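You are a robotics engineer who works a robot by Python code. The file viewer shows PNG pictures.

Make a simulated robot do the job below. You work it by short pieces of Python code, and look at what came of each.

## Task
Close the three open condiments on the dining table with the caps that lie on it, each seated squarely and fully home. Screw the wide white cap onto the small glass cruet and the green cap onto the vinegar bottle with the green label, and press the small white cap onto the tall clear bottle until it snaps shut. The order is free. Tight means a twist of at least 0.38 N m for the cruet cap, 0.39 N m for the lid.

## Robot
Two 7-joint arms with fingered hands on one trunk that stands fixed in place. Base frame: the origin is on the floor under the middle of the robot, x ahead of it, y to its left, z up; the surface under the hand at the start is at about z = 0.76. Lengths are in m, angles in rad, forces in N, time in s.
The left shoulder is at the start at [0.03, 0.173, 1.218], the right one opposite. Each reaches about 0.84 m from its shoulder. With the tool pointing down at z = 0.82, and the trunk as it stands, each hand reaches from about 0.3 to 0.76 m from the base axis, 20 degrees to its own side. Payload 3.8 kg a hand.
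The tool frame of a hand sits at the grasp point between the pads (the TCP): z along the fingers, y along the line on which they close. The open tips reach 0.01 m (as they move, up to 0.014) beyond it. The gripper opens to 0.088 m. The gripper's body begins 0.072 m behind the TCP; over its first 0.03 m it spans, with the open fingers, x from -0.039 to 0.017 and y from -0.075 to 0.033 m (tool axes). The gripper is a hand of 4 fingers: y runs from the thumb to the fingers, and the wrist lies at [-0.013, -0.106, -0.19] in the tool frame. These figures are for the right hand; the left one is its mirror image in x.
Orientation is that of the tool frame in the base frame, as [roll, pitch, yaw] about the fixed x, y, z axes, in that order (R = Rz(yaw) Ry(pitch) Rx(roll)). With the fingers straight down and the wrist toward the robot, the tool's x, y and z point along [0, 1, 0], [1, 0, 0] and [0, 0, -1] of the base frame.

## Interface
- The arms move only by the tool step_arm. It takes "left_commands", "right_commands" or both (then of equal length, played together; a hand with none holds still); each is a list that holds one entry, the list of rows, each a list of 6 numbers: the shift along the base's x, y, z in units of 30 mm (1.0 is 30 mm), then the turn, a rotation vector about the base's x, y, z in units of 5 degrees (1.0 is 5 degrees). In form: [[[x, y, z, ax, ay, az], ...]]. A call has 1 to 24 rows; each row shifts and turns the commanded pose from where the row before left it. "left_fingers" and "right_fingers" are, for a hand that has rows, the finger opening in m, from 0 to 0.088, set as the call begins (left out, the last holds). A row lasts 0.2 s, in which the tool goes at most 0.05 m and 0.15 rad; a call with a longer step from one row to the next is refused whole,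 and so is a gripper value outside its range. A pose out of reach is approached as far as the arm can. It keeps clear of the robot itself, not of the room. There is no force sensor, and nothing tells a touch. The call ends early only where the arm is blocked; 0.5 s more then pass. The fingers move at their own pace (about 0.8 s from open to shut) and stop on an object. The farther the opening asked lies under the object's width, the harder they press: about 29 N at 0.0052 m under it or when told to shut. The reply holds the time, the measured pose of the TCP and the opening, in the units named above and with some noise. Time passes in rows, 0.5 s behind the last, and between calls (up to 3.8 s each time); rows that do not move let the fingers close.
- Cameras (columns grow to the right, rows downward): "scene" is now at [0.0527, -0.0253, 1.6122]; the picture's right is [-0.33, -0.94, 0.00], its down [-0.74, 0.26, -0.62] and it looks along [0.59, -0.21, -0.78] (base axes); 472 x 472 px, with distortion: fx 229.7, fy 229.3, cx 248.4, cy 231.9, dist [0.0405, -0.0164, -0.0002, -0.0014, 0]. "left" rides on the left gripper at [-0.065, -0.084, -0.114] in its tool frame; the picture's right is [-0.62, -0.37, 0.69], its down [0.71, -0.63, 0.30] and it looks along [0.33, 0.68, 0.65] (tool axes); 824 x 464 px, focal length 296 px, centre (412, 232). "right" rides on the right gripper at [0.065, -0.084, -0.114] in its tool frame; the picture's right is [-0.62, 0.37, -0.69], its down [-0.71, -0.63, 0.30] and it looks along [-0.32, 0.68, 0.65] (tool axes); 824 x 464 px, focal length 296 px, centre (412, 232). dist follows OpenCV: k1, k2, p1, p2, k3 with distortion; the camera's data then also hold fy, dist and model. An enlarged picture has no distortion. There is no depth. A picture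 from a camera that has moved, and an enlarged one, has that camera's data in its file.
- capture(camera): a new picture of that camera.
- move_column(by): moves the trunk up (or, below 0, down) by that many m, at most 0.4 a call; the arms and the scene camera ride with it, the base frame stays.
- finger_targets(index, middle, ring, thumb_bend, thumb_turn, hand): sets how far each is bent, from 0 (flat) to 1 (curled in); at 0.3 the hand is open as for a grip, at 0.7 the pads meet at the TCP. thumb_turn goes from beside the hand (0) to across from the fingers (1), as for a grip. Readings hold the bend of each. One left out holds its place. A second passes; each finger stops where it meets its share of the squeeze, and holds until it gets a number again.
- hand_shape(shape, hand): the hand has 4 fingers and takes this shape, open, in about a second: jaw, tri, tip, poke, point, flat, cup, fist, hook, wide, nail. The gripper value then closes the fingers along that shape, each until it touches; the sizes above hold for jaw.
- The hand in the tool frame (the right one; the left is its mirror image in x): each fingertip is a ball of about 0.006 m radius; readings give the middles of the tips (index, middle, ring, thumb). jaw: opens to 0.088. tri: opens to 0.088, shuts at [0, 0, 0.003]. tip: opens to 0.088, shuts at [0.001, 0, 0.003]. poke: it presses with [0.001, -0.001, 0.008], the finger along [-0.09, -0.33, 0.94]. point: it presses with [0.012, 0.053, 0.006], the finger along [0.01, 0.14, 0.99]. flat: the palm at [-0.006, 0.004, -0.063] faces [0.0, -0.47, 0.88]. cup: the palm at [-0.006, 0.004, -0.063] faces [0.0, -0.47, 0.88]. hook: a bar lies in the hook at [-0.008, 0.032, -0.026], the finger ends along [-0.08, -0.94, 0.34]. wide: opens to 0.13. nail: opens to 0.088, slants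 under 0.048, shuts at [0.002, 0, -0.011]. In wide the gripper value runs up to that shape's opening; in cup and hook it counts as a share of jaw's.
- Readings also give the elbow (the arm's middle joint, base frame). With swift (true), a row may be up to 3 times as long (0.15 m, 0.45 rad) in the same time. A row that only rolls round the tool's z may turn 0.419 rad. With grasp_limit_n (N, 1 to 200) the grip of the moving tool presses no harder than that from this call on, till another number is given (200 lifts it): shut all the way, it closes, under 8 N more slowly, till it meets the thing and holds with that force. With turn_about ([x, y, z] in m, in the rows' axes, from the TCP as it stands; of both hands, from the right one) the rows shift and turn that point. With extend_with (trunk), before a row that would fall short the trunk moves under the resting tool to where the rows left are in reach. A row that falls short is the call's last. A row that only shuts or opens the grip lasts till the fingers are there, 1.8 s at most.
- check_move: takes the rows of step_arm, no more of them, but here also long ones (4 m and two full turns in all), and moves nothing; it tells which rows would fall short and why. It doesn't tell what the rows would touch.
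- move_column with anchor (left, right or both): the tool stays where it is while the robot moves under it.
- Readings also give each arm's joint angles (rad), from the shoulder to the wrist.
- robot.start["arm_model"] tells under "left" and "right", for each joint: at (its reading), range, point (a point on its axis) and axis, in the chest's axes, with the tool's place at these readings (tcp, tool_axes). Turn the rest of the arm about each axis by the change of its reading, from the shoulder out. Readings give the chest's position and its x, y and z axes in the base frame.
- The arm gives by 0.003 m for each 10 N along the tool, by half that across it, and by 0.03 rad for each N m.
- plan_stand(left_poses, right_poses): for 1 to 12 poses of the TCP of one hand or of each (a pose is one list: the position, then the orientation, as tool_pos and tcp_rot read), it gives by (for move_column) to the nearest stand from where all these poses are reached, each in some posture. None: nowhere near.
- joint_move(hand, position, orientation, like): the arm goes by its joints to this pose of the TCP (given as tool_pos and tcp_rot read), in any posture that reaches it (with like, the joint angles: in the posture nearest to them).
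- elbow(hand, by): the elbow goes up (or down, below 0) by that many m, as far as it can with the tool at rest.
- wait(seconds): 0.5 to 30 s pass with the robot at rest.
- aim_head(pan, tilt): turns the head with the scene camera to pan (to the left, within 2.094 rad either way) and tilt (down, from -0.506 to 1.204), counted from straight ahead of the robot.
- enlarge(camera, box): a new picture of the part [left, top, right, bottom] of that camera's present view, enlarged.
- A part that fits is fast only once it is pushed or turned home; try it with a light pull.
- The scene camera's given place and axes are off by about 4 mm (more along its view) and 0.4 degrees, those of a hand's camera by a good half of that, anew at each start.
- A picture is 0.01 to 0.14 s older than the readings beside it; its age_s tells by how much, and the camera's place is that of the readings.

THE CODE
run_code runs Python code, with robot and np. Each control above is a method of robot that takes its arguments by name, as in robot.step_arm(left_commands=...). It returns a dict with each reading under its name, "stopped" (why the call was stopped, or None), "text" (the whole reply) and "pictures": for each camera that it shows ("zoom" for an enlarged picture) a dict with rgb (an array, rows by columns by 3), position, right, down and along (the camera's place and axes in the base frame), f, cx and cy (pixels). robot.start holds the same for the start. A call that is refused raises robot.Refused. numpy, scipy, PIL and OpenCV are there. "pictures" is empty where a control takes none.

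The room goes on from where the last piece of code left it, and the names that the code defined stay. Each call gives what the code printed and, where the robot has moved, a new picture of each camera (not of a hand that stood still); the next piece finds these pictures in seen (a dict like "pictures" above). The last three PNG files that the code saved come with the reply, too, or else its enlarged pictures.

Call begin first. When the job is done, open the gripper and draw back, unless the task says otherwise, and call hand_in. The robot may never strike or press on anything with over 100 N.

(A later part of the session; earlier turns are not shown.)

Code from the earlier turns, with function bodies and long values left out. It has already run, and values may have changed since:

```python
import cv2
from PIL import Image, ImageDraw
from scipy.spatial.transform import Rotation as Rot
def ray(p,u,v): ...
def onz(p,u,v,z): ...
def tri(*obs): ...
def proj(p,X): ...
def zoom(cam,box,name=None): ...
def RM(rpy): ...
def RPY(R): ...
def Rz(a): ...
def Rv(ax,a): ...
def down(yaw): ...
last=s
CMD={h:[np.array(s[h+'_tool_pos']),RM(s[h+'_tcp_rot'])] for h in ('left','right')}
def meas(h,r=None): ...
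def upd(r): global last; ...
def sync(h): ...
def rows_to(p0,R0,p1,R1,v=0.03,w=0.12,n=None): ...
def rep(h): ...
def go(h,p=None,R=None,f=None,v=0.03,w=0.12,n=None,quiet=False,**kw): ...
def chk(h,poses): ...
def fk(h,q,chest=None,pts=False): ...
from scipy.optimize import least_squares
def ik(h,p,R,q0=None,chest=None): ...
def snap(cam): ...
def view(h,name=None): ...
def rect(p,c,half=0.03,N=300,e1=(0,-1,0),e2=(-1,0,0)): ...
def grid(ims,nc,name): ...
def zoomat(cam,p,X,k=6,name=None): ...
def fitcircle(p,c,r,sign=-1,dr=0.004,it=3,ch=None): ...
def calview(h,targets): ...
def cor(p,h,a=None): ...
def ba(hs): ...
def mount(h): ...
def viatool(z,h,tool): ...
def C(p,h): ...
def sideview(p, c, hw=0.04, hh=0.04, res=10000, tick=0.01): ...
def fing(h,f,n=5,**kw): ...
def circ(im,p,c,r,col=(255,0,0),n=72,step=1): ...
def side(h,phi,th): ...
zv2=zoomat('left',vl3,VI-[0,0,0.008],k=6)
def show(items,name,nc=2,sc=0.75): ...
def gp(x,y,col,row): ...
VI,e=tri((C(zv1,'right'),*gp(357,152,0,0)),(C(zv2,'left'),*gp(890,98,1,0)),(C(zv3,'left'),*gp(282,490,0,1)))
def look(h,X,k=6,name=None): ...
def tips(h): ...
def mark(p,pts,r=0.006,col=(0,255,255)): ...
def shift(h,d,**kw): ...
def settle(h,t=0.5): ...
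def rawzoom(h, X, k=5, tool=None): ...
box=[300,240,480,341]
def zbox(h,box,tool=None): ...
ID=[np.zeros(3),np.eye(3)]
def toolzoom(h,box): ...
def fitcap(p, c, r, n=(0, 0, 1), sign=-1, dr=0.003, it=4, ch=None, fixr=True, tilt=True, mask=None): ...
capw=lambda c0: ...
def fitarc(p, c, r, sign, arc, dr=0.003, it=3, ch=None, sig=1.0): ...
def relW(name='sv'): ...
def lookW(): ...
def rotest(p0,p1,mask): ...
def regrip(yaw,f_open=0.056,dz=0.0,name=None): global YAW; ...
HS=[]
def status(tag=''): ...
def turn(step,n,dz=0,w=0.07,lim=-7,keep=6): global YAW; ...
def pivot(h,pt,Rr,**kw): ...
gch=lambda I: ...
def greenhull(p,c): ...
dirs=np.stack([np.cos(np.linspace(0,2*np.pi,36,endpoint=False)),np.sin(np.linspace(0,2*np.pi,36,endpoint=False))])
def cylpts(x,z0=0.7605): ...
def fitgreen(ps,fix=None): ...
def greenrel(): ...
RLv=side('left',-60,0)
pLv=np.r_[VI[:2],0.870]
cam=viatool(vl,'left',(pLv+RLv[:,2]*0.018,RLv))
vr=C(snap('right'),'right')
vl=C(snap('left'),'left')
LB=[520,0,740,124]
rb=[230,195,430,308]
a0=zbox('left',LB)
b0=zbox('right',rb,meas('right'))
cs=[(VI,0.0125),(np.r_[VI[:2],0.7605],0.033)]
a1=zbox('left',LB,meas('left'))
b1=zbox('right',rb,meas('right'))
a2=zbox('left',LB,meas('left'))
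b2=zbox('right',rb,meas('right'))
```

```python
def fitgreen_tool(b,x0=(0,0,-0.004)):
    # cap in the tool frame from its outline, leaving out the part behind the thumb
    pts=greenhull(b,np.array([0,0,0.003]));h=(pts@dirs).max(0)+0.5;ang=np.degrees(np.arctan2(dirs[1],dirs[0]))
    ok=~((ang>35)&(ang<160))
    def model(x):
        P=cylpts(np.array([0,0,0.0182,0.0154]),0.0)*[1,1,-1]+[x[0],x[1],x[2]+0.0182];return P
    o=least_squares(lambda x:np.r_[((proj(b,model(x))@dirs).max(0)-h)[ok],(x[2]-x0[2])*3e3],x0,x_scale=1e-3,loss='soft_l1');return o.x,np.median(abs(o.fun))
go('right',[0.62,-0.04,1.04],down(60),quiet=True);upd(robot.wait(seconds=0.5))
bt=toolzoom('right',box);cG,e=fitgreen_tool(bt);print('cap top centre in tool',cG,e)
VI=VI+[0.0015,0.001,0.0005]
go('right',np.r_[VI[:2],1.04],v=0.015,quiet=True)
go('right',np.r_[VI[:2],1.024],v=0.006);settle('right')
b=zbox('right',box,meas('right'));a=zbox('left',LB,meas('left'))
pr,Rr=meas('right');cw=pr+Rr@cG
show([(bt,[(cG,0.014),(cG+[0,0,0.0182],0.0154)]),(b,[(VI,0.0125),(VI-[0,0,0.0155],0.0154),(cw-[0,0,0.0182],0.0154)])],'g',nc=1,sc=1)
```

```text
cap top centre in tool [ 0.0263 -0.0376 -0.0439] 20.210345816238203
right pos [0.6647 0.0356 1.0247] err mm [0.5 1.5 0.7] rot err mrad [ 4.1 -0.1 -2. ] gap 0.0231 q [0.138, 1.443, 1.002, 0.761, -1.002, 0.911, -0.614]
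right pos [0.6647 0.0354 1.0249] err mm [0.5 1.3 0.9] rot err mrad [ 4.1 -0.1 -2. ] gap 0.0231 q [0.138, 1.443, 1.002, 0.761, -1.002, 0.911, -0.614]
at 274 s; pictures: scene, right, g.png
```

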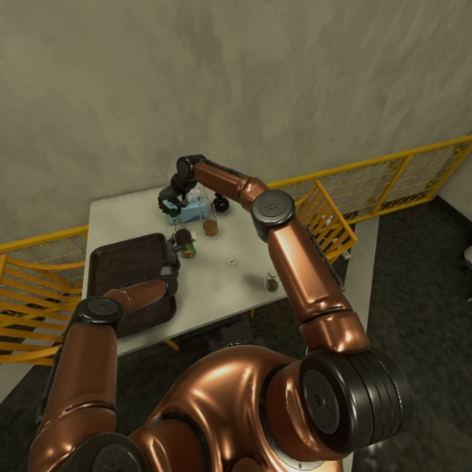

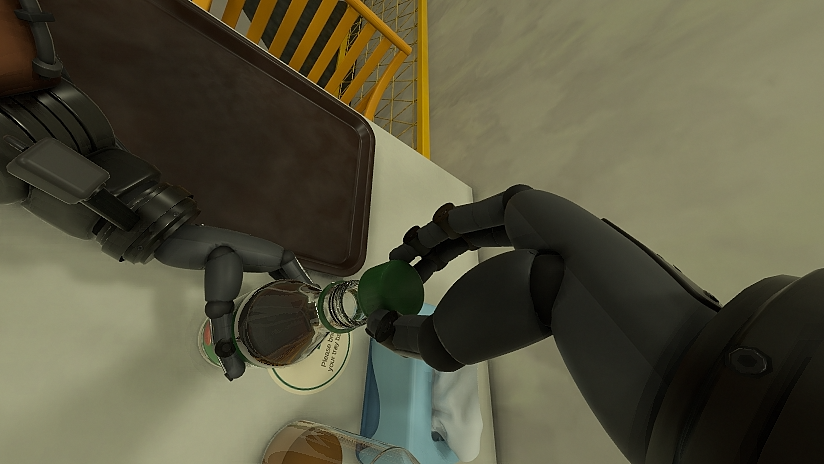

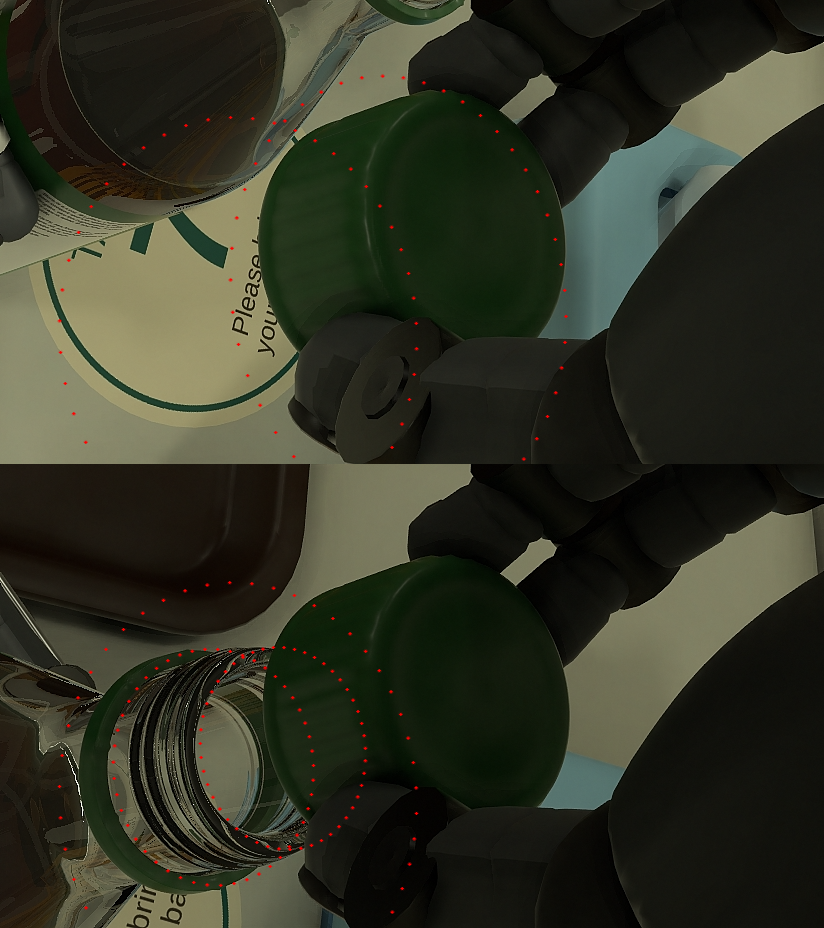

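```python
def greenhull2(p):
    I=cv2.GaussianBlur(p['rgb'],(0,0),1).astype(float);m=((I[...,1]>1.28*I[...,0])&(I[...,1]>1.25*I[...,2])).astype(np.uint8)
    P=cylpts(np.array([0,0,0.0182+0.003,0.0175]),0.0)*[1,1,-1]+[0,0,-0.004+0.0197]
    roi=np.zeros_like(m);cv2.fillConvexPoly(roi,cv2.convexHull(proj(p,P).astype(np.int32)),1)
    m=cv2.morphologyEx(m*roi,cv2.MORPH_OPEN,np.ones((9,9)));n,lab,st,cen=cv2.connectedComponentsWithStats(m);i=1+np.argmax(st[1:,4])
    ys,xs=np.nonzero(lab==i);return np.c_[xs,ys]+0.5
def fitgreen_tool(b,x0=(0,0,-0.004)):
    h=(greenhull2(b)@dirs).max(0)+0.5;ang=np.degrees(np.arctan2(dirs[1],dirs[0]));ok=~((ang>35)&(ang<160))
    model=lambda x:cylpts(np.array([0,0,0.0182,0.0154]),0.0)*[1,1,-1]+[x[0],x[1],x[2]+0.0182]
    o=least_squares(lambda x:np.r_[((proj(b,model(x))@dirs).max(0)-h)[ok],(x[2]-x0[2])*3e3],x0,x_scale=1e-3,loss='soft_l1');return o.x,np.median(abs(o.fun))
bt=toolzoom('right',box);cG,e=fitgreen_tool(bt);print(cG,e)
cw=pr+Rr@cG
m,e=fitarc(b,VI-[0,0,0.0205],0.0154,-1,(150,260),ch=gch,dr=0.0025);print('ring',m,e,'cap',cw)
show([(bt,[(cG,0.014),(cG+[0,0,0.0182],0.0154)]),(b,[(m,0.0154),(m+[0,0,0.0205],0.0125)])],'g',nc=1,sc=1)
grid([sideview(C(zv2,'left'),VI-[0,0,0.012],0.025,0.018,14000,0.005),sideview(a,VI-[0,0,0.012],0.025,0.018,14000,0.005)],2,'sv')
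```

```text
[ 0.0006 -0.0013 -0.0051] 0.7718957154473856
ring [0.6622 0.0333 0.9731] 0.038100785277990316 cap [0.6635 0.0346 1.03  ]
at 274 s; pictures: g.png, sv.png
```

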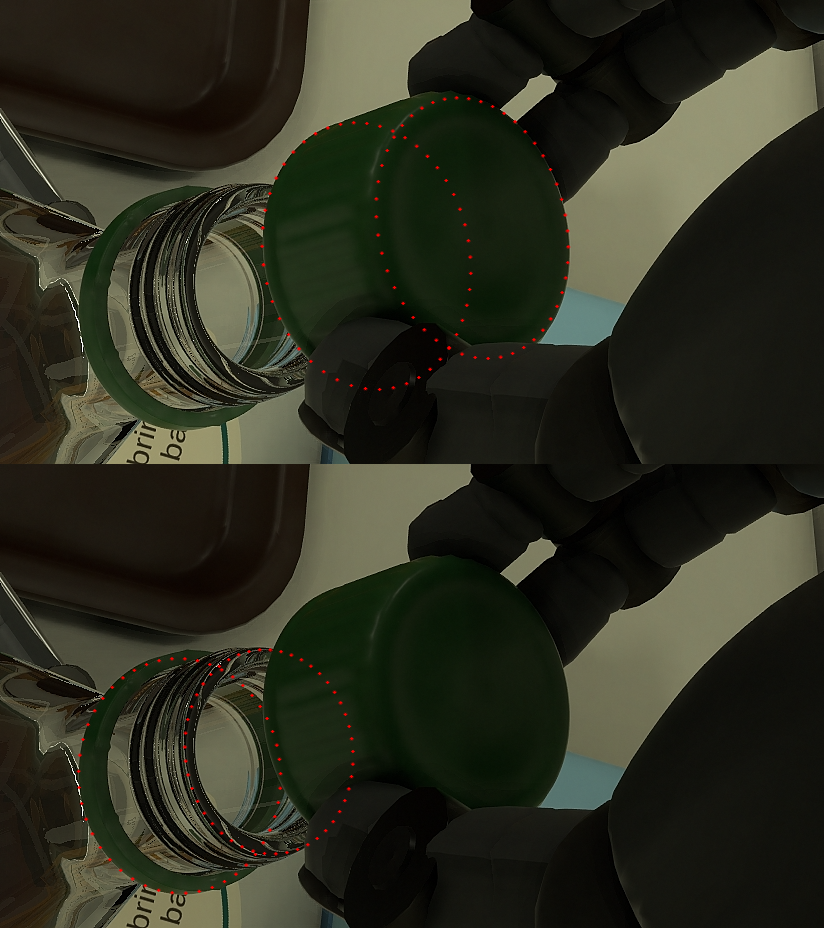

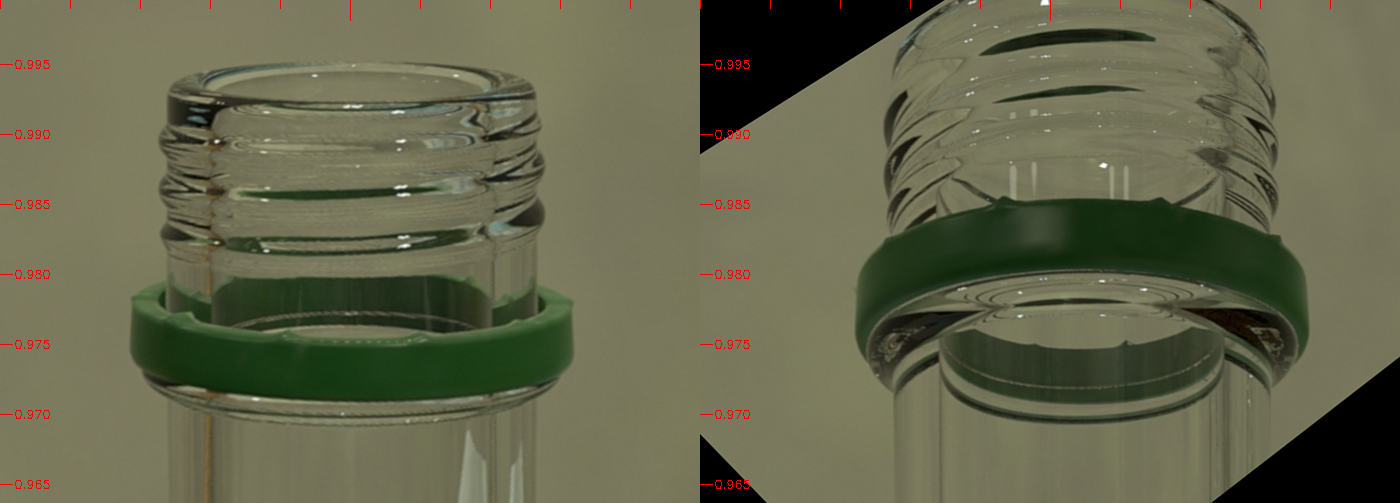

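```python
def relG():
    b=zbox('right',box,meas('right'));pr,Rr=meas('right');cw=pr+Rr@cG
    m,e=fitarc(b,np.r_[VI[:2],0.974],0.0158,-1,(150,255),ch=gch,dr=0.0025);print('ring',m,round(e,3),'cap',cw,'diff mm',(m-cw)*1e3);return b,m,cw
b,m,cw=relG()
shift('right',np.r_[(m-cw)[:2],-0.009],v=0.003);settle('right')
b,m,cw=relG()
LB=[540,0,760,124]
a=zbox('left',LB,meas('left'))
def lookG(b,a,zc=0.990):
    sv=sideview(a,np.r_[VI[:2],zc],0.0294,0.02,14000,0.005);sv=cv2.resize(sv,(824,sv.shape[0]))
    Image.fromarray(np.vstack([sv,b['rgb']])).save('g.png')
lookG(b,a)
```

```text
ring [0.6622 0.0334 0.974 ] 0.043 cap [0.6635 0.0346 1.03  ] diff mm [ -1.3261  -1.2315 -56.033 ]
right pos [0.6633 0.0312 1.0167] err mm [ 0.4 -1.6  1.7] rot err mrad [ 4.1 -0.1 -2. ] gap 0.0229 q [0.148, 1.45, 0.997, 0.771, -1.002, 0.897, -0.618]
right pos [0.6634 0.0313 1.0167] err mm [ 0.5 -1.5  1.7] rot err mrad [ 4.1 -0.1 -2. ] gap 0.0228 q [0.148, 1.45, 0.997, 0.771, -1.002, 0.897, -0.618]
ring [0.6643 0.0354 0.974 ] 0.399 cap [0.6622 0.0305 1.0218] diff mm [  2.1198   4.8928 -47.833 ]
at 276 s; pictures: scene, right, g.png
```

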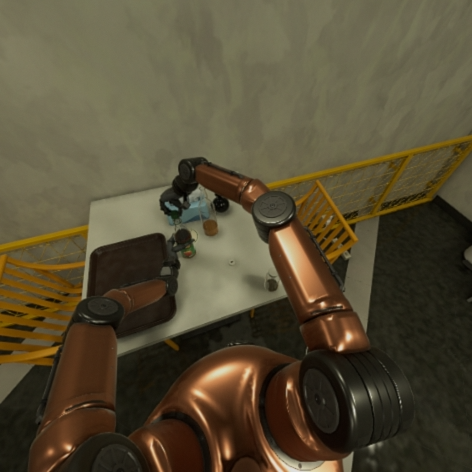

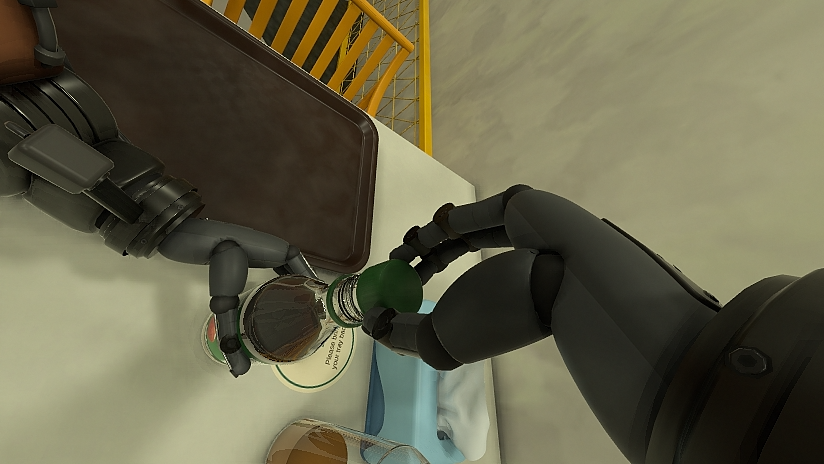

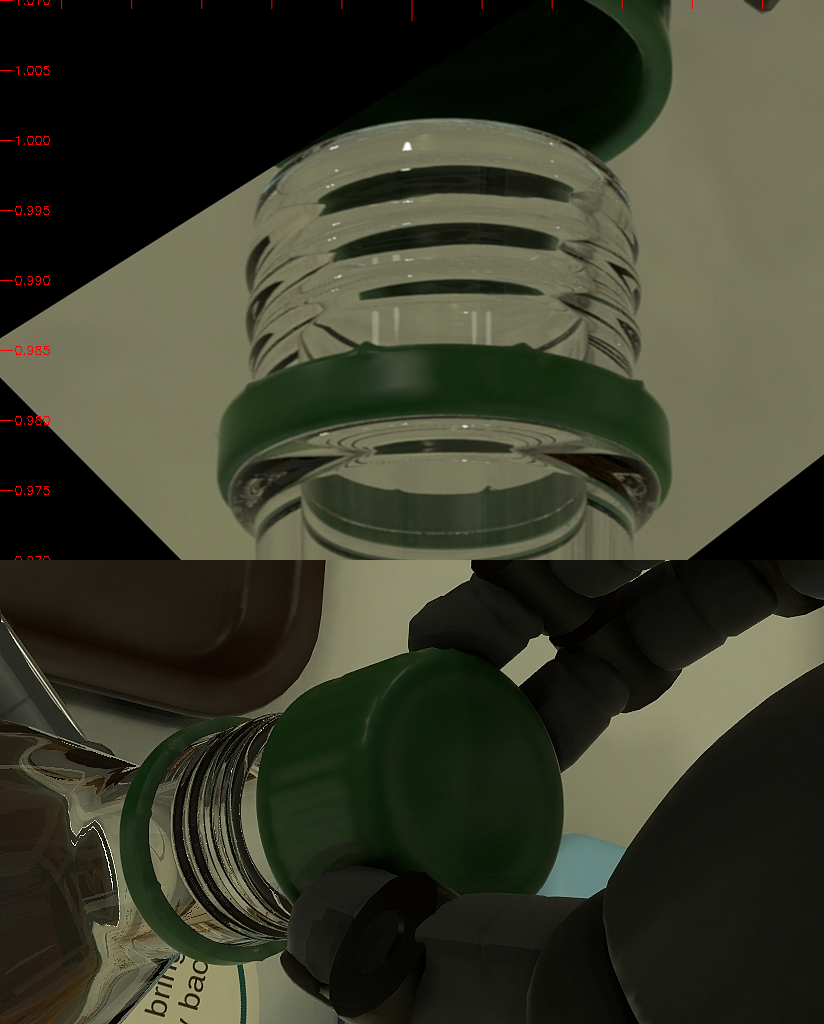

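```python
def relG():
    tool=meas('right');z=zoom('right',box);b=C(viatool(z,'right',tool),'right');bt=C(viatool(z,'right',ID),'right')
    cg,e0=fitgreen_tool(bt,(0,0,-0.005));cw=tool[0]+tool[1]@cg
    best=min((fitarc(b,np.r_[cw[:2]+d,0.974],0.0158,-1,(150,255),ch=gch,dr=0.0025) for d in ([0,0],[.002,0],[-.002,0],[0,.002],[0,-.002])),key=lambda t:t[1])
    m,e=best;print('ring',m,round(e,3),'cap',cw,cg,round(e0,2),'diff mm',(m-cw)*1e3);return b,m,cw
b,m,cw=relG()
show([(b,[(m,0.0158),(cw-[0,0,0.0182],0.0154)])],'g',nc=1,sc=1)
```

```text
ring [0.6616 0.0317 0.974 ] 0.037 cap [0.6616 0.0309 1.0216] [ 0.0014 -0.0012 -0.0049] 0.64 diff mm [  0.0404   0.792  -47.6098]
at 276 s; pictures: g.png
```

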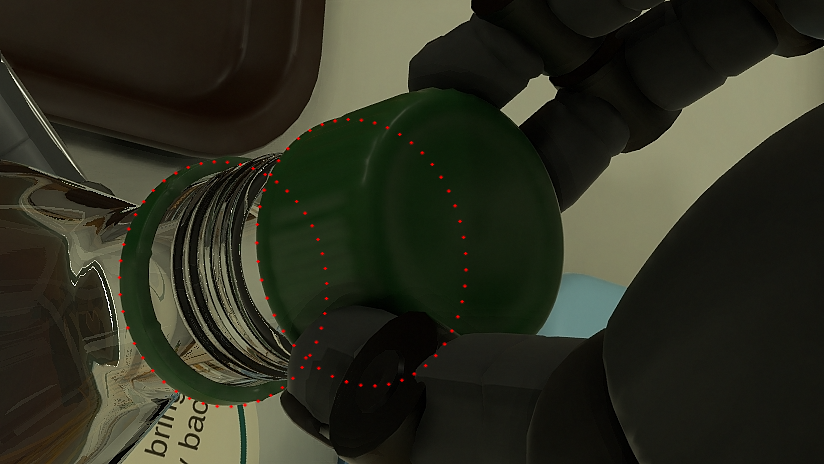

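```python
shift('right',[0.0003,0.0005,-0.008],v=0.002);settle('right')
b,m,cw=relG();a=zbox('left',LB,meas('left'));lookG(b,a)
```

```text
right pos [0.6633 0.0337 1.0082] err mm [0.1 0.4 1.2] rot err mrad [ 4.1 -0.1 -2. ] gap 0.0228 q [0.152, 1.461, 0.99, 0.773, -1.004, 0.883, -0.62]
right pos [0.6633 0.034  1.0083] err mm [0.1 0.7 1.3] rot err mrad [ 4.1 -0.1 -2. ] gap 0.023 q [0.152, 1.461, 0.99, 0.773, -1.004, 0.883, -0.621]
ring [0.6619 0.0334 0.974 ] 0.05 cap [0.6625 0.0333 1.0132] [ 0.0004 -0.001  -0.0049] 0.91 diff mm [ -0.5885   0.1111 -39.1975]
at 277 s; pictures: scene, right, g.png
```

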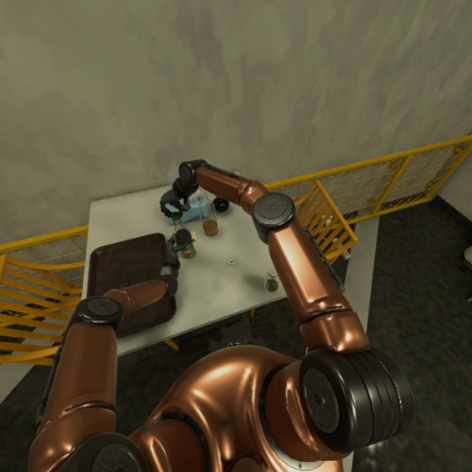

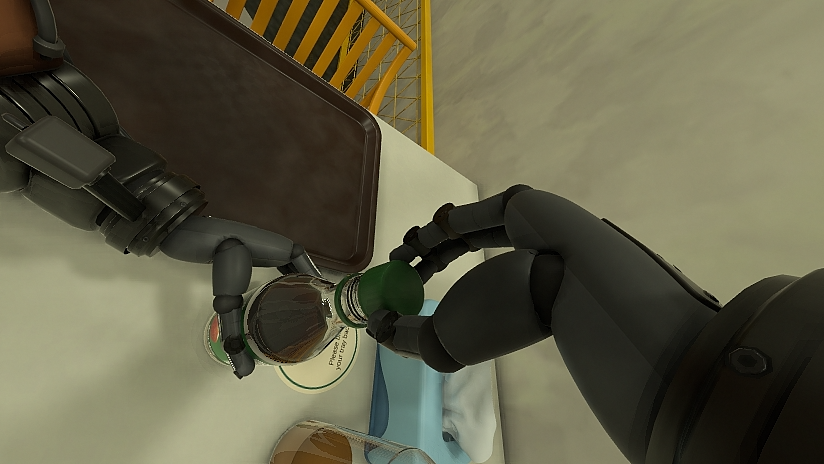

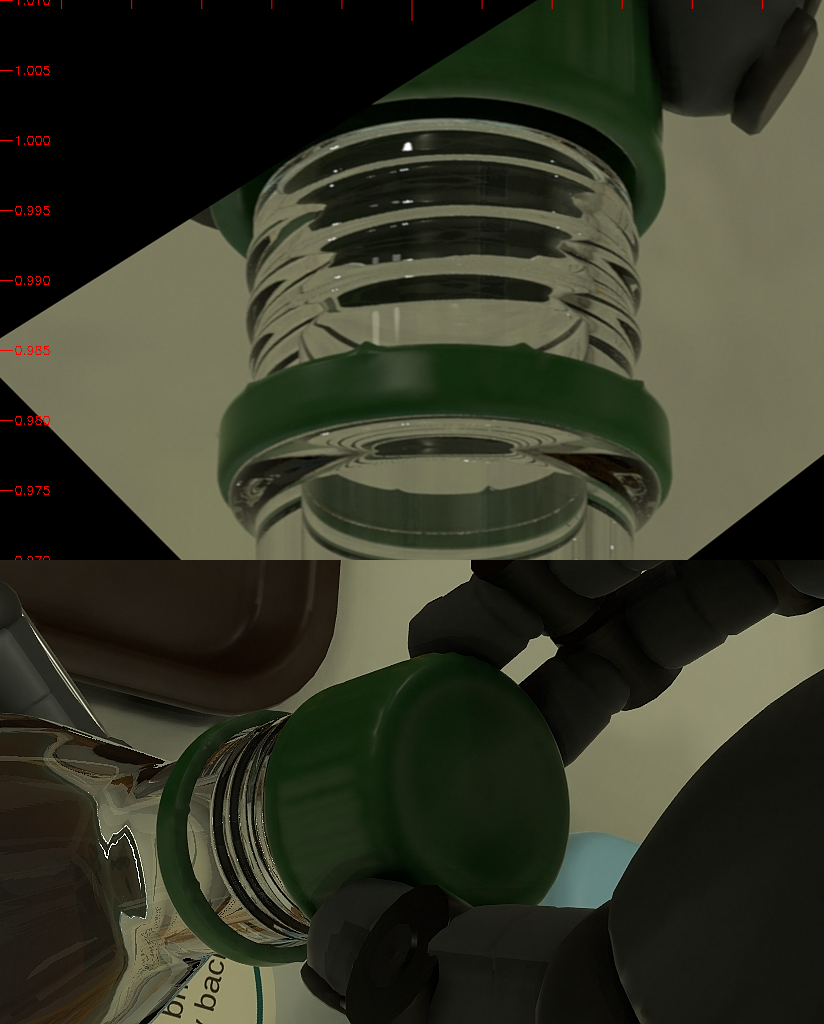

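```python
ims=[]
shift('right',[-0.0002,-0.0003,-0.003],n=2,quiet=True)
for i in range(6):
    shift('right',[0,0,-0.002],n=2,quiet=True);upd(robot.wait(seconds=0.5))
    print(round(CMD['right'][0][2],4),meas('right')[0],meas('left')[0],np.array(last['right_fingertips'])[[0,1,3],2])
    a=zbox('left',LB);ims.append(sideview(a,np.r_[VI[:2],0.988],0.028,0.016,10000,0.005))
    if meas('right')[0][2]-CMD['right'][0][2]>0.0032: break
grid(ims,2,'sv')
```

```text
1.002 [0.6634 0.0342 1.0054] [0.6697 0.0193 0.8689] [0.003  0.0032 0.0018]
at 280 s; pictures: scene, right, sv.png
```

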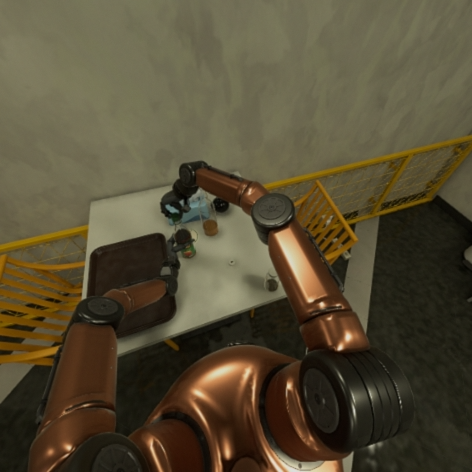

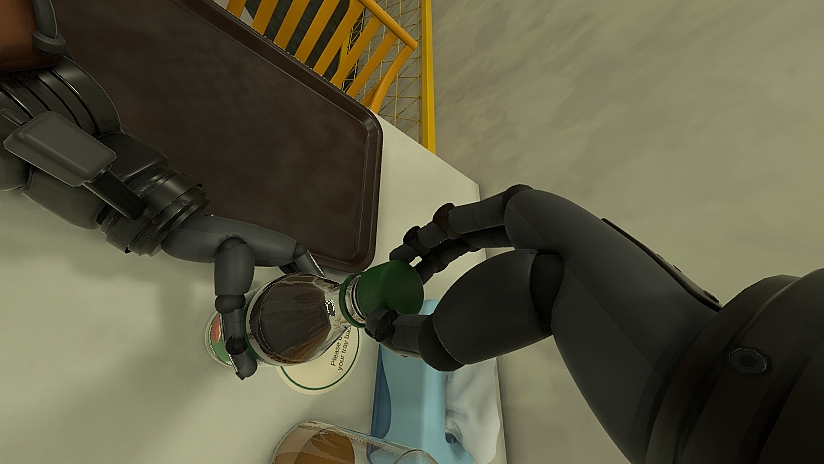

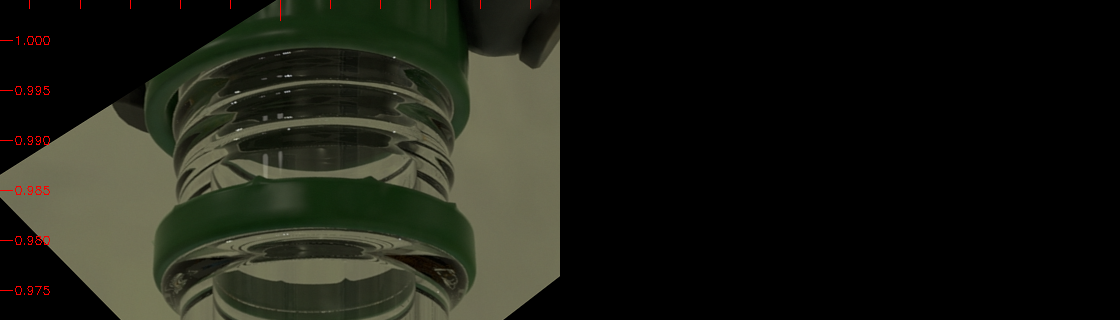

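```python
ims=[]
shift('right',[-0.0002,-0.0007,0],n=2,quiet=True)
for i in range(4):
    shift('right',[0,0,-0.002],n=2,quiet=True);upd(robot.wait(seconds=0.5))
    print(round(CMD['right'][0][2],4),meas('right')[0],meas('left')[0],np.array(last['right_fingertips'])[[0,1,3],2])
    a=zbox('left',LB);ims.append(sideview(a,np.r_[VI[:2],0.988],0.028,0.016,10000,0.005))
    if meas('right')[0][2]-CMD['right'][0][2]>0.0045: break
grid(ims,2,'sv')
```

```text
1.0 [0.6634 0.0325 1.0015] [0.6697 0.0192 0.8688] [0.003  0.0032 0.0018]
0.998 [0.665  0.0333 1.0008] [0.6698 0.0193 0.8687] [0.003  0.0032 0.0018]
0.996 [0.663  0.0322 0.9974] [0.6699 0.0192 0.8687] [0.003  0.0032 0.0018]
0.994 [0.6638 0.0332 0.9957] [0.6696 0.0193 0.8693] [0.003  0.0032 0.0018]
at 285 s; pictures: scene, right, sv.png
```

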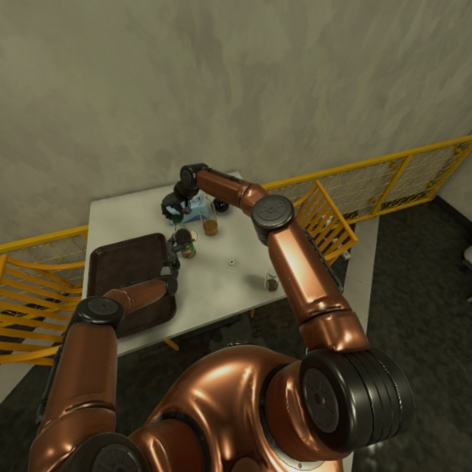

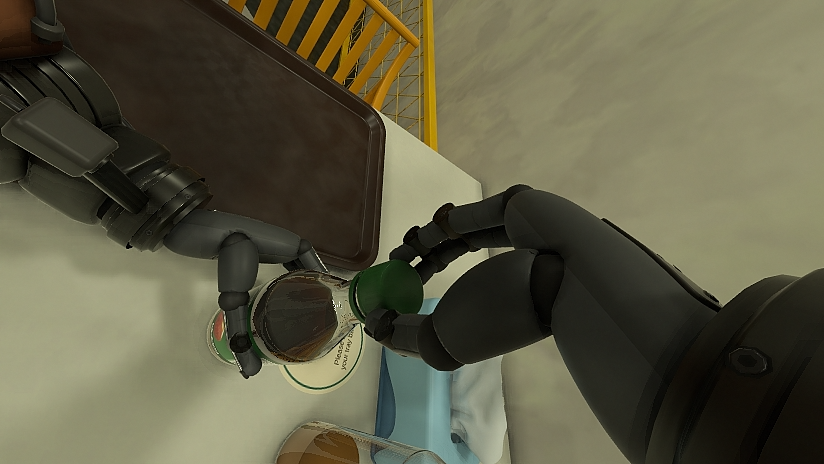

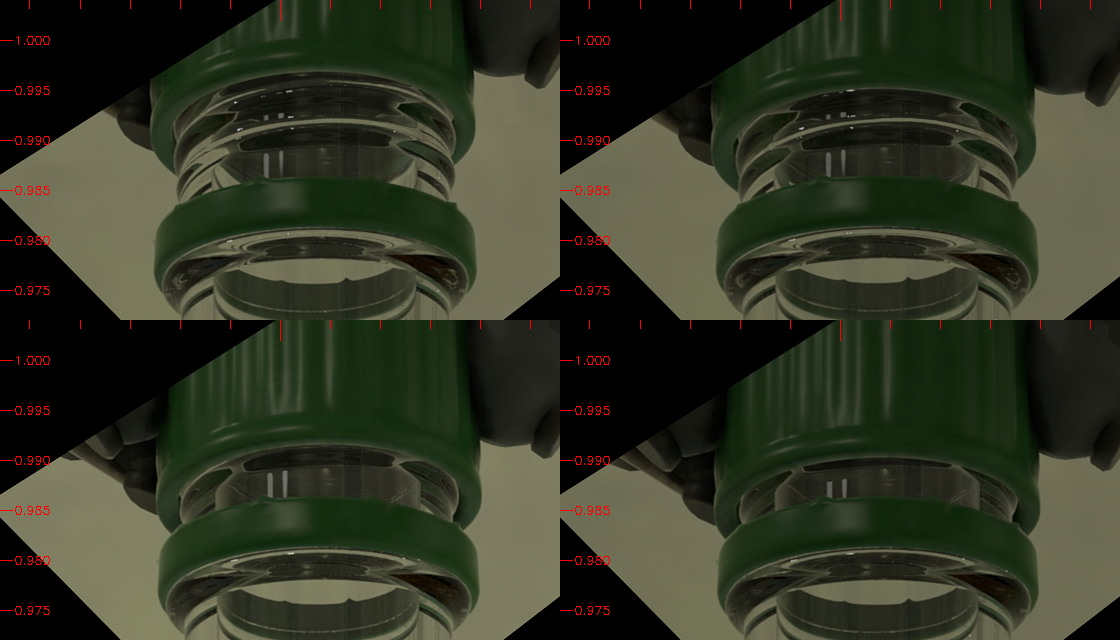

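```python
ims=[]
for i in range(2):
    shift('right',[0,0,-0.0015],n=2,quiet=True);upd(robot.wait(seconds=0.5))
    print(round(CMD['right'][0][2],4),meas('right')[0],meas('left')[0],np.array(last['right_fingertips'])[[0,1,3],2])
    a=zbox('left',LB);ims.append(sideview(a,np.r_[VI[:2],0.988],0.028,0.016,10000,0.005))
grid(ims,2,'sv')
p=CMD['right'][0]
chk('right',[(p,down(y)) for y in (45,30,15,0,-15,-30,-45)])
vl=snap('left');Lmask=np.zeros((464,824),np.uint8);Lmask[10:200,10:330]=255;Lmask[350:460,555:820]=255
Lmask[150:200,180:330]=0
```

```text
0.9925 [0.6637 0.0325 0.9945] [0.6695 0.0193 0.8693] [0.003  0.0032 0.0018]
0.991 [0.6624 0.0325 0.9958] [0.6696 0.0194 0.8695] [0.003  0.0032 0.0018]
every row is in reach
right fingertips at the last pose, as now bent (base frame): [[0.681, 0.026, 0.99], [0.67, 0.015, 0.99], [0.646, 0.02, 1.049], [0.65, 0.046, 0.991]]
at 287 s; pictures: scene, sv.png
```

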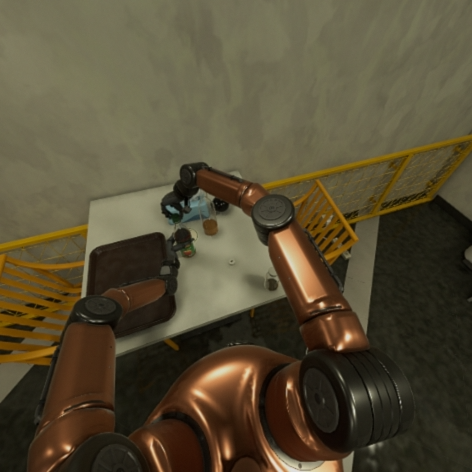

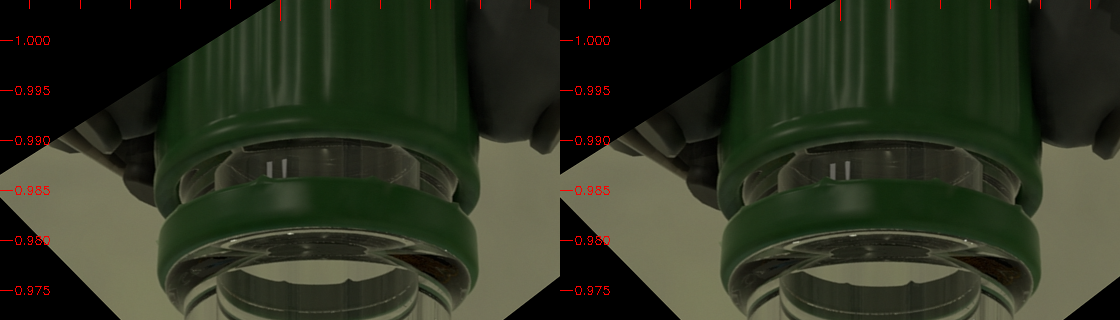

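```python
shift('right',[0,0,0.0015],n=2,quiet=True)
fing('right',0.0,4,grasp_limit_n=200)
Lref=snap('left');LR0=meas('left');YAW=60;NECK=np.r_[VI[:2]+[0,-0.003],0.988]
status('start')
turn(15,6,dz=-0.00012,lim=-9)
print(last['right_joint angles'],last['right_elbow'],last['left_elbow'])
```

```text
right ask 0.0 gap 0.0194 [[0.0099, 0.0154, 0.0033], [-0.0079, 0.0163, 0.0013], [-0.0213, -0.0033, -0.0548], [-0.0003, -0.019, 0.0018]] [0.6, 0.62, 1.0, 0.58, 1.0]
start R z 0.9958 dpos [0.  0.1 3.3] drot [ 3.7  1.3 -4. ] gap 0.0194 | L dpos [0. 0. 0.] drot [0. 0. 0.] cam [ 0.6 -1.6 -0.7]
45 R z 0.9971 dpos [ 1.2 -1.4  4.7] drot [ 4.   3.1 -4.2] gap 0.0194 | L dpos [-0.2 -0.1  0.1] drot [-0.1 -0.1 -1. ] cam [ 1.2 -1.7 -1.4]
30 R z 0.9945 dpos [0.4 0.6 2.2] drot [-0.9  3.6 -2.4] gap 0.019 | L dpos [-0.1  0.   0.1] drot [-0.1 -0.1 -1. ] cam [-0.   0.3 -0.6]
15 R z 0.9950 dpos [-0.2  0.1  2.9] drot [ 3.1 -3.9  1.4] gap 0.019 | L dpos [ 0.  -0.4  0.1] drot [ 0.3 -1.3 -1. ] cam [ 0.9 -2.1 -1.5]
0 R z 0.9951 dpos [ 1.2 -0.1  3.1] drot [-0.  -0.6 -4.8] gap 0.0189 | L dpos [ 0.1 -0.2  0.1] drot [-0.1 -0.1 -1. ] cam [ 0.3 -0.9 -1. ]
-15 R z 0.9947 dpos [ 1.1 -0.6  2.8] drot [-0.7 -2.5 -3. ] gap 0.0196 | L dpos [ 1.4  0.9 -0.3] drot [ 2.2 -0.7  1. ] cam [ 2.1 -2.5 -0.2]
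-30 R z 0.9937 dpos [1.1 0.7 1.9] drot [-2.3 -4.  -2.2] gap 0.0188 | L dpos [1.8 0.1 0.9] drot [ 2.2 -0.7 -1. ] cam [ 1.5 -0.7 -0.2]
[-0.274, 1.365, 0.281, 0.883, -1.403, 1.035, 1.593] [0.3393, -0.0909, 1.2844] [0.3146, 0.2383, 1.0839]
at 297 s; pictures: scene, right, turn.png
```

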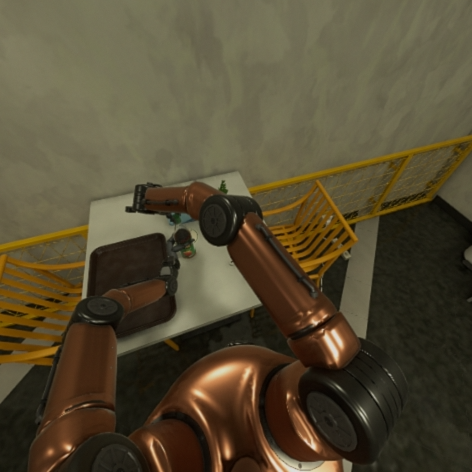

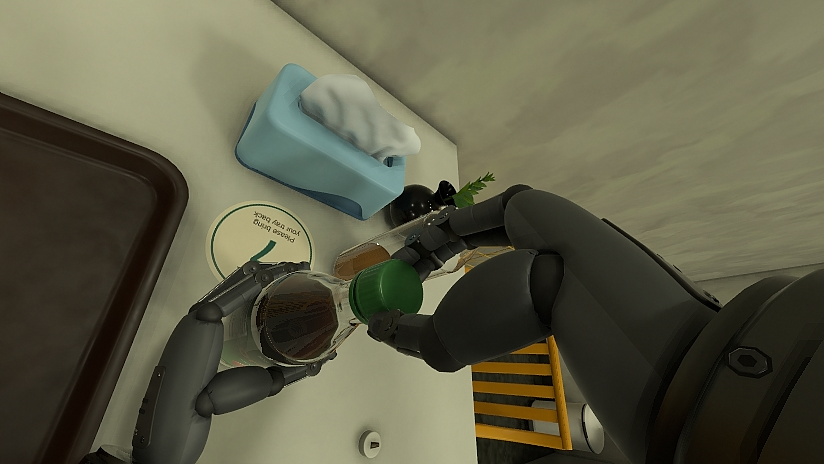

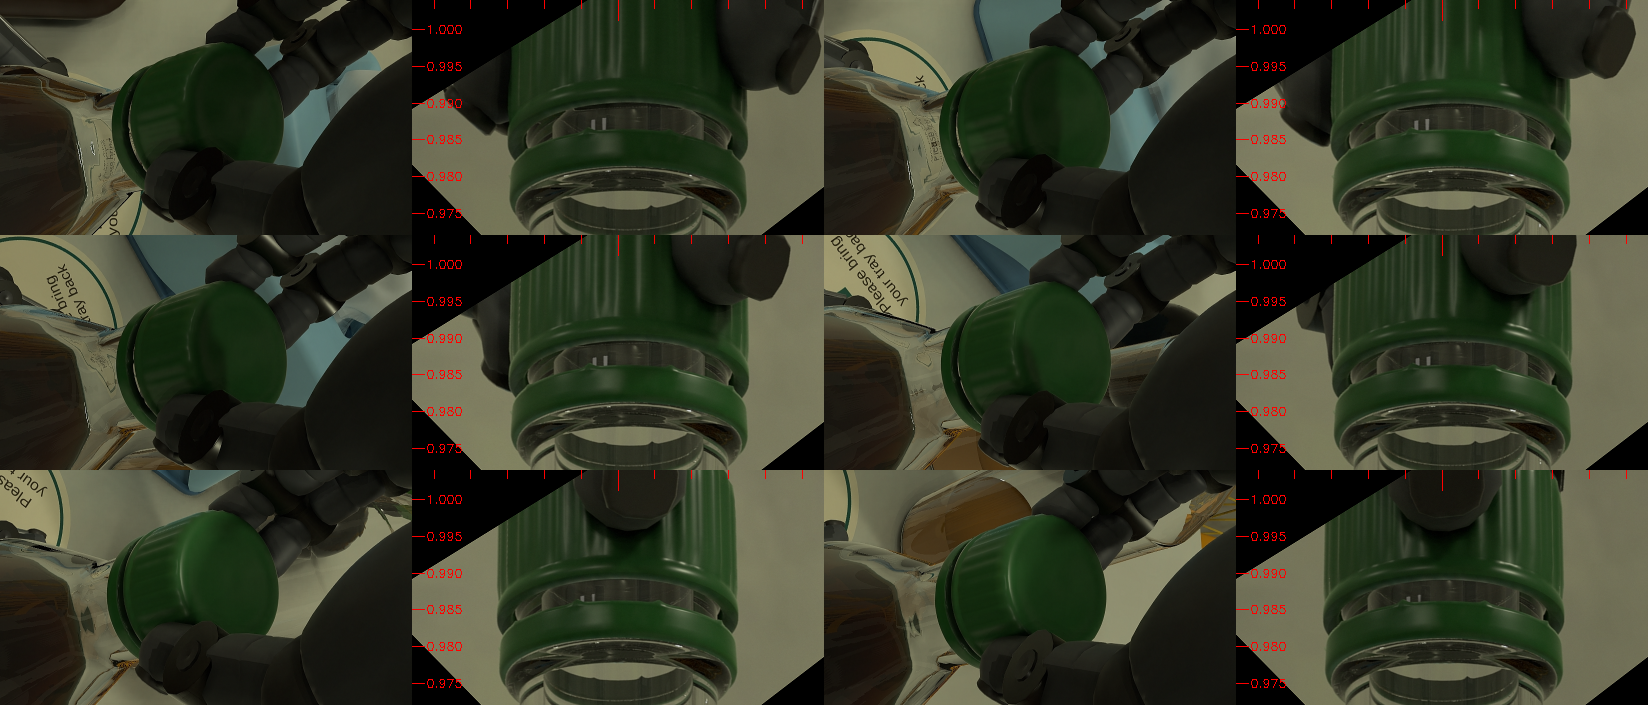

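```python
def status(tag=''):
    p,R=meas('right');e=Rot.from_matrix(R@CMD['right'][1].T).as_rotvec()*1e3
    pl,Rl=meas('left');el=Rot.from_matrix(Rl@LR0[1].T).as_rotvec()*1e3;cam=rotest(Lref,snap('left'),Lmask)
    print(tag,'R z %.4f'%p[2],'dpos',np.round((p-CMD['right'][0])*1e3,1),'drot',np.round(e,1),'gap',last['right_finger_gap'],'| L dpos',np.round((pl-LR0[0])*1e3,1),'drot',np.round(el,1),'cam',cam)
    return min(cam[2],el[2])
HS.append(regrip(60,f_open=0.048,dz=0.0003))
turn(15,6,dz=-0.00012,lim=-6)
```

```text
right ask 0.048 gap 0.0486 [[0.0072, 0.03, 0.0031], [-0.0084, 0.0299, 0.0033], [-0.0211, -0.0066, -0.0472], [0.0007, -0.0303, 0.0019]] [0.48, 0.48, 0.95, 0.49, 1.0]
open R z 0.9931 dpos [0.  1.2 1.3] drot [-2.3 -4.  -2.2] gap 0.0486 | L dpos [ 1.6 -0.3  0.8] drot [ 3.9 -2.1 -1. ] cam [ 1.8 -1.1  0.3]
back R z 0.9930 dpos [0.5 0.9 0.9] drot [ 3.4  2.7 -4. ] gap 0.0486 | L dpos [ 1.7 -0.4  0.8] drot [ 2.8 -0.3 -2. ] cam [ 2.  -2.2 -0.2]
right ask 0.0 gap 0.0246 [[0.0062, 0.0172, 0.0034], [-0.008, 0.0168, 0.0032], [-0.0216, -0.0065, -0.0532], [0.0006, -0.0199, 0.0018]] [0.59, 0.6, 1.0, 0.57, 1.0]
right ask 0.0 gap 0.0207 [[0.0079, 0.0177, 0.0026], [-0.007, 0.0169, 0.0027], [-0.0205, -0.0039, -0.056], [0.0005, -0.0194, 0.0026]] [0.6, 0.6, 1.0, 0.58, 1.0]
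shut R z 0.9933 dpos [0.4 1.1 1.2] drot [ 1.9  0.1 -8. ] gap 0.0207 | L dpos [ 0.5  0.  -0.8] drot [ 3.1 -1.3 -0. ] cam [ 1.5 -0.5  1. ]
45 R z 0.9932 dpos [0.3 1.6 1.2] drot [ 3.2 -0.4 -3.2] gap 0.0202 | L dpos [0.9 0.8 0. ] drot [ 3.5 -2.2 -1. ] cam [ 2.6 -3.  -0.5]
30 R z 0.9937 dpos [ 0.8 -0.9  1.9] drot [-1.4 -1.5 -2.4] gap 0.0202 | L dpos [0.6 0.3 0. ] drot [ 3.5 -2.2 -1. ] cam [ 2.8 -3.3 -1.1]
15 R z 0.9938 dpos [ 0.9 -0.6  2.1] drot [-0.6 -1.8  3.4] gap 0.0201 | L dpos [ 0.2 -0.2 -0.9] drot [ 5.9 -2.9 -0.2] cam [ 4.4 -3.3 -0.9]
0 R z 0.9939 dpos [ 0.7 -0.6  2.3] drot [ 1.  -3.6 -0.8] gap 0.02 | L dpos [ 0.1 -0.3 -1. ] drot [ 5.9 -2.9 -0.2] cam [ 1.4 -1.9  0.1]
-15 R z 0.9937 dpos [ 1.  -0.7  2.2] drot [ 0.2  0.6 -7. ] gap 0.0189 | L dpos [ 0.1  0.  -1. ] drot [ 4.5 -4.  -1. ] cam [ 4.  -3.1 -0.4]
-30 R z 0.9936 dpos [ 0.4 -0.6  2.2] drot [2.8 4.8 0.8] gap 0.0194 | L dpos [ 0.1  0.1 -1.1] drot [ 4.5 -4.  -1. ] cam [ 3.4 -1.8  0.5]
at 313 s; pictures: scene, turn.png
```

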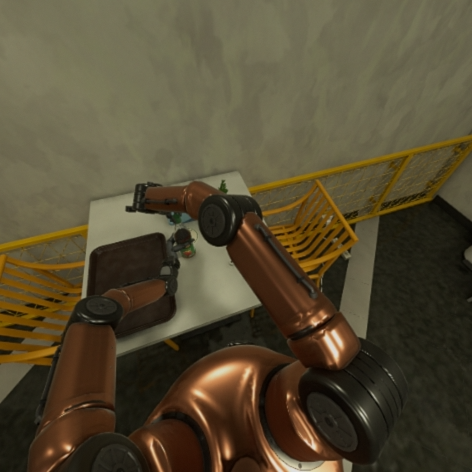

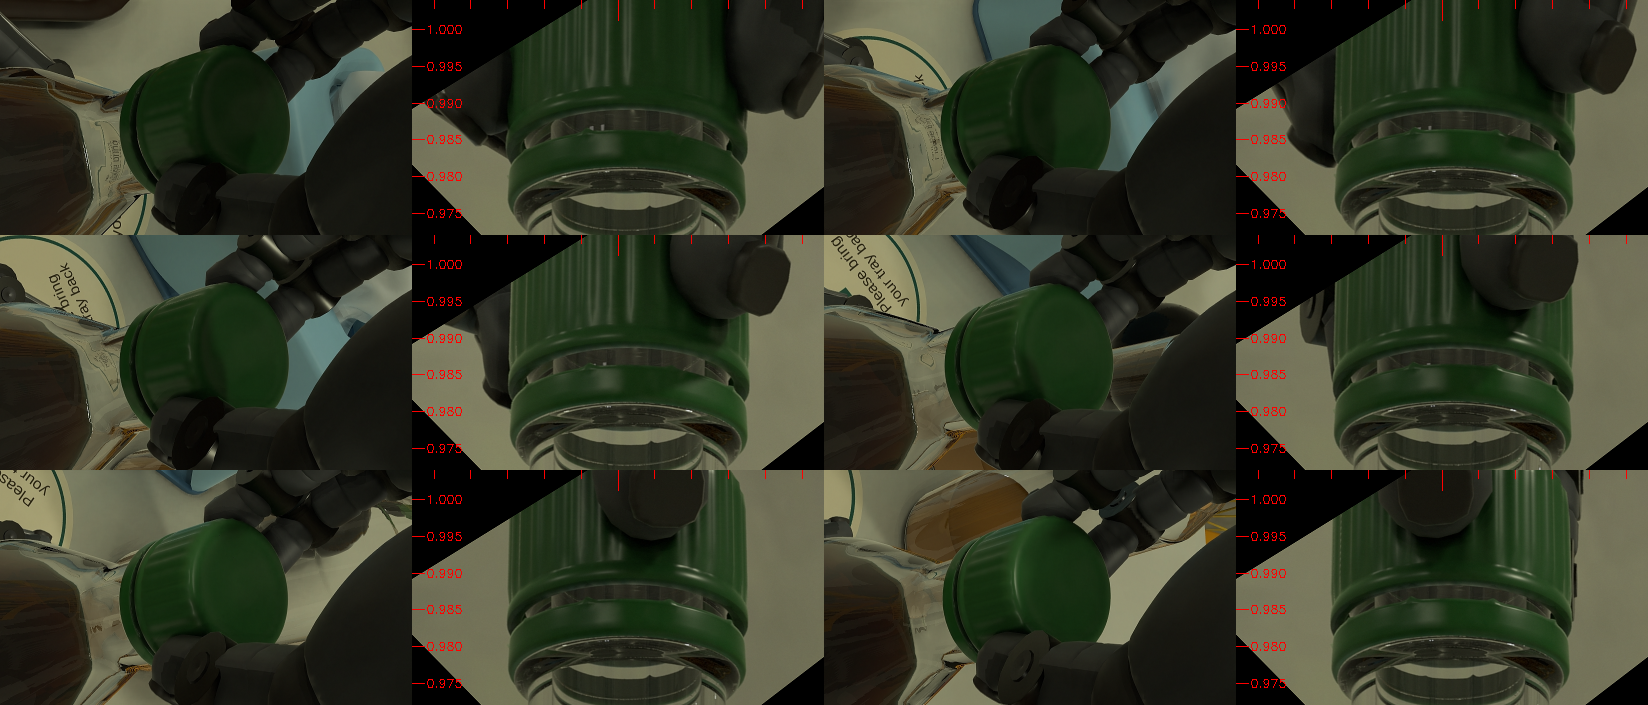

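```python
HS.append(regrip(60,f_open=0.048,dz=0.0003))
turn(15,6,dz=-0.00012,lim=-6)
```

```text
right ask 0.048 gap 0.0482 [[0.0072, 0.0298, 0.0042], [-0.0078, 0.0302, 0.0047], [-0.0212, -0.0062, -0.0479], [-0.0003, -0.0313, 0.0023]] [0.48, 0.48, 0.95, 0.49, 1.0]
open R z 0.9938 dpos [ 0.  -0.   2.4] drot [2.8 4.8 0.8] gap 0.0482 | L dpos [0.7 0.4 0.4] drot [ 4.5 -4.  -1. ] cam [ 3.9 -4.1  0.1]
back R z 0.9935 dpos [0.2 0.3 1.8] drot [ 2.4  3.3 -5. ] gap 0.0482 | L dpos [0.8 0.4 0.4] drot [ 3.5 -2.2 -1. ] cam [ 3.1 -1.7  1.2]
right ask 0.0 gap 0.0237 [[0.0077, 0.0177, 0.0033], [-0.0066, 0.0167, 0.0041], [-0.0212, -0.0052, -0.0534], [0.0001, -0.0202, 0.0033]] [0.59, 0.6, 1.0, 0.58, 1.0]
right ask 0.0 gap 0.0214 [[0.008, 0.0168, 0.0039], [-0.0063, 0.0158, 0.0032], [-0.0223, -0.0041, -0.0549], [0.0009, -0.0185, 0.002]] [0.6, 0.61, 1.0, 0.57, 1.0]
shut R z 0.9939 dpos [ 1.  -0.6  2.2] drot [ 1.   0.6 -1. ] gap 0.0214 | L dpos [0.6 0.1 0.4] drot [ 5.2 -3.6  1. ] cam [ 2.8 -1.6  1.2]
45 R z 0.9935 dpos [ 1.4 -0.5  2. ] drot [ 1.7  2.5 -1.2] gap 0.0205 | L dpos [1.  0.3 0.2] drot [ 4.1 -5.6  0. ] cam [ 3.5 -6.6 -1.1]
30 R z 0.9936 dpos [ 0.6 -0.   2.2] drot [ 2.3 -4.   2.6] gap 0.0205 | L dpos [0.8 0.5 0. ] drot [-0.  -5.7 -1. ] cam [ 2.5 -5.4 -0.4]
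15 R z 0.9935 dpos [ 0.7 -0.2  2.2] drot [0.3 2.8 0.4] gap 0.0203 | L dpos [1.1 0.3 0.1] drot [ 2.7 -4.3 -3. ] cam [ 3.4 -4.8 -0.5]
0 R z 0.9939 dpos [ 0.8 -0.8  2.7] drot [-0.  -1.6 -0.8] gap 0.0197 | L dpos [ 1.5 -0.9 -0.4] drot [ 3.7 -3.4 -3. ] cam [ 3.  -4.2 -0.6]
-15 R z 0.9922 dpos [-0.5 -0.2  1.1] drot [ 2.3  1.  -4. ] gap 0.0199 | L dpos [ 1.5 -0.4 -0.5] drot [ 3.7 -3.4 -3. ] cam [ 3.2 -3.7 -0.3]
-30 R z 0.9931 dpos [-0.8 -0.8  2.2] drot [ 0.8 -4.6  1.8] gap 0.0176 | L dpos [ 1.1 -0.6 -0.5] drot [ 3.7 -3.4 -5. ] cam [ 3.2 -3.1 -0.9]
at 328 s; pictures: scene, turn.png
```

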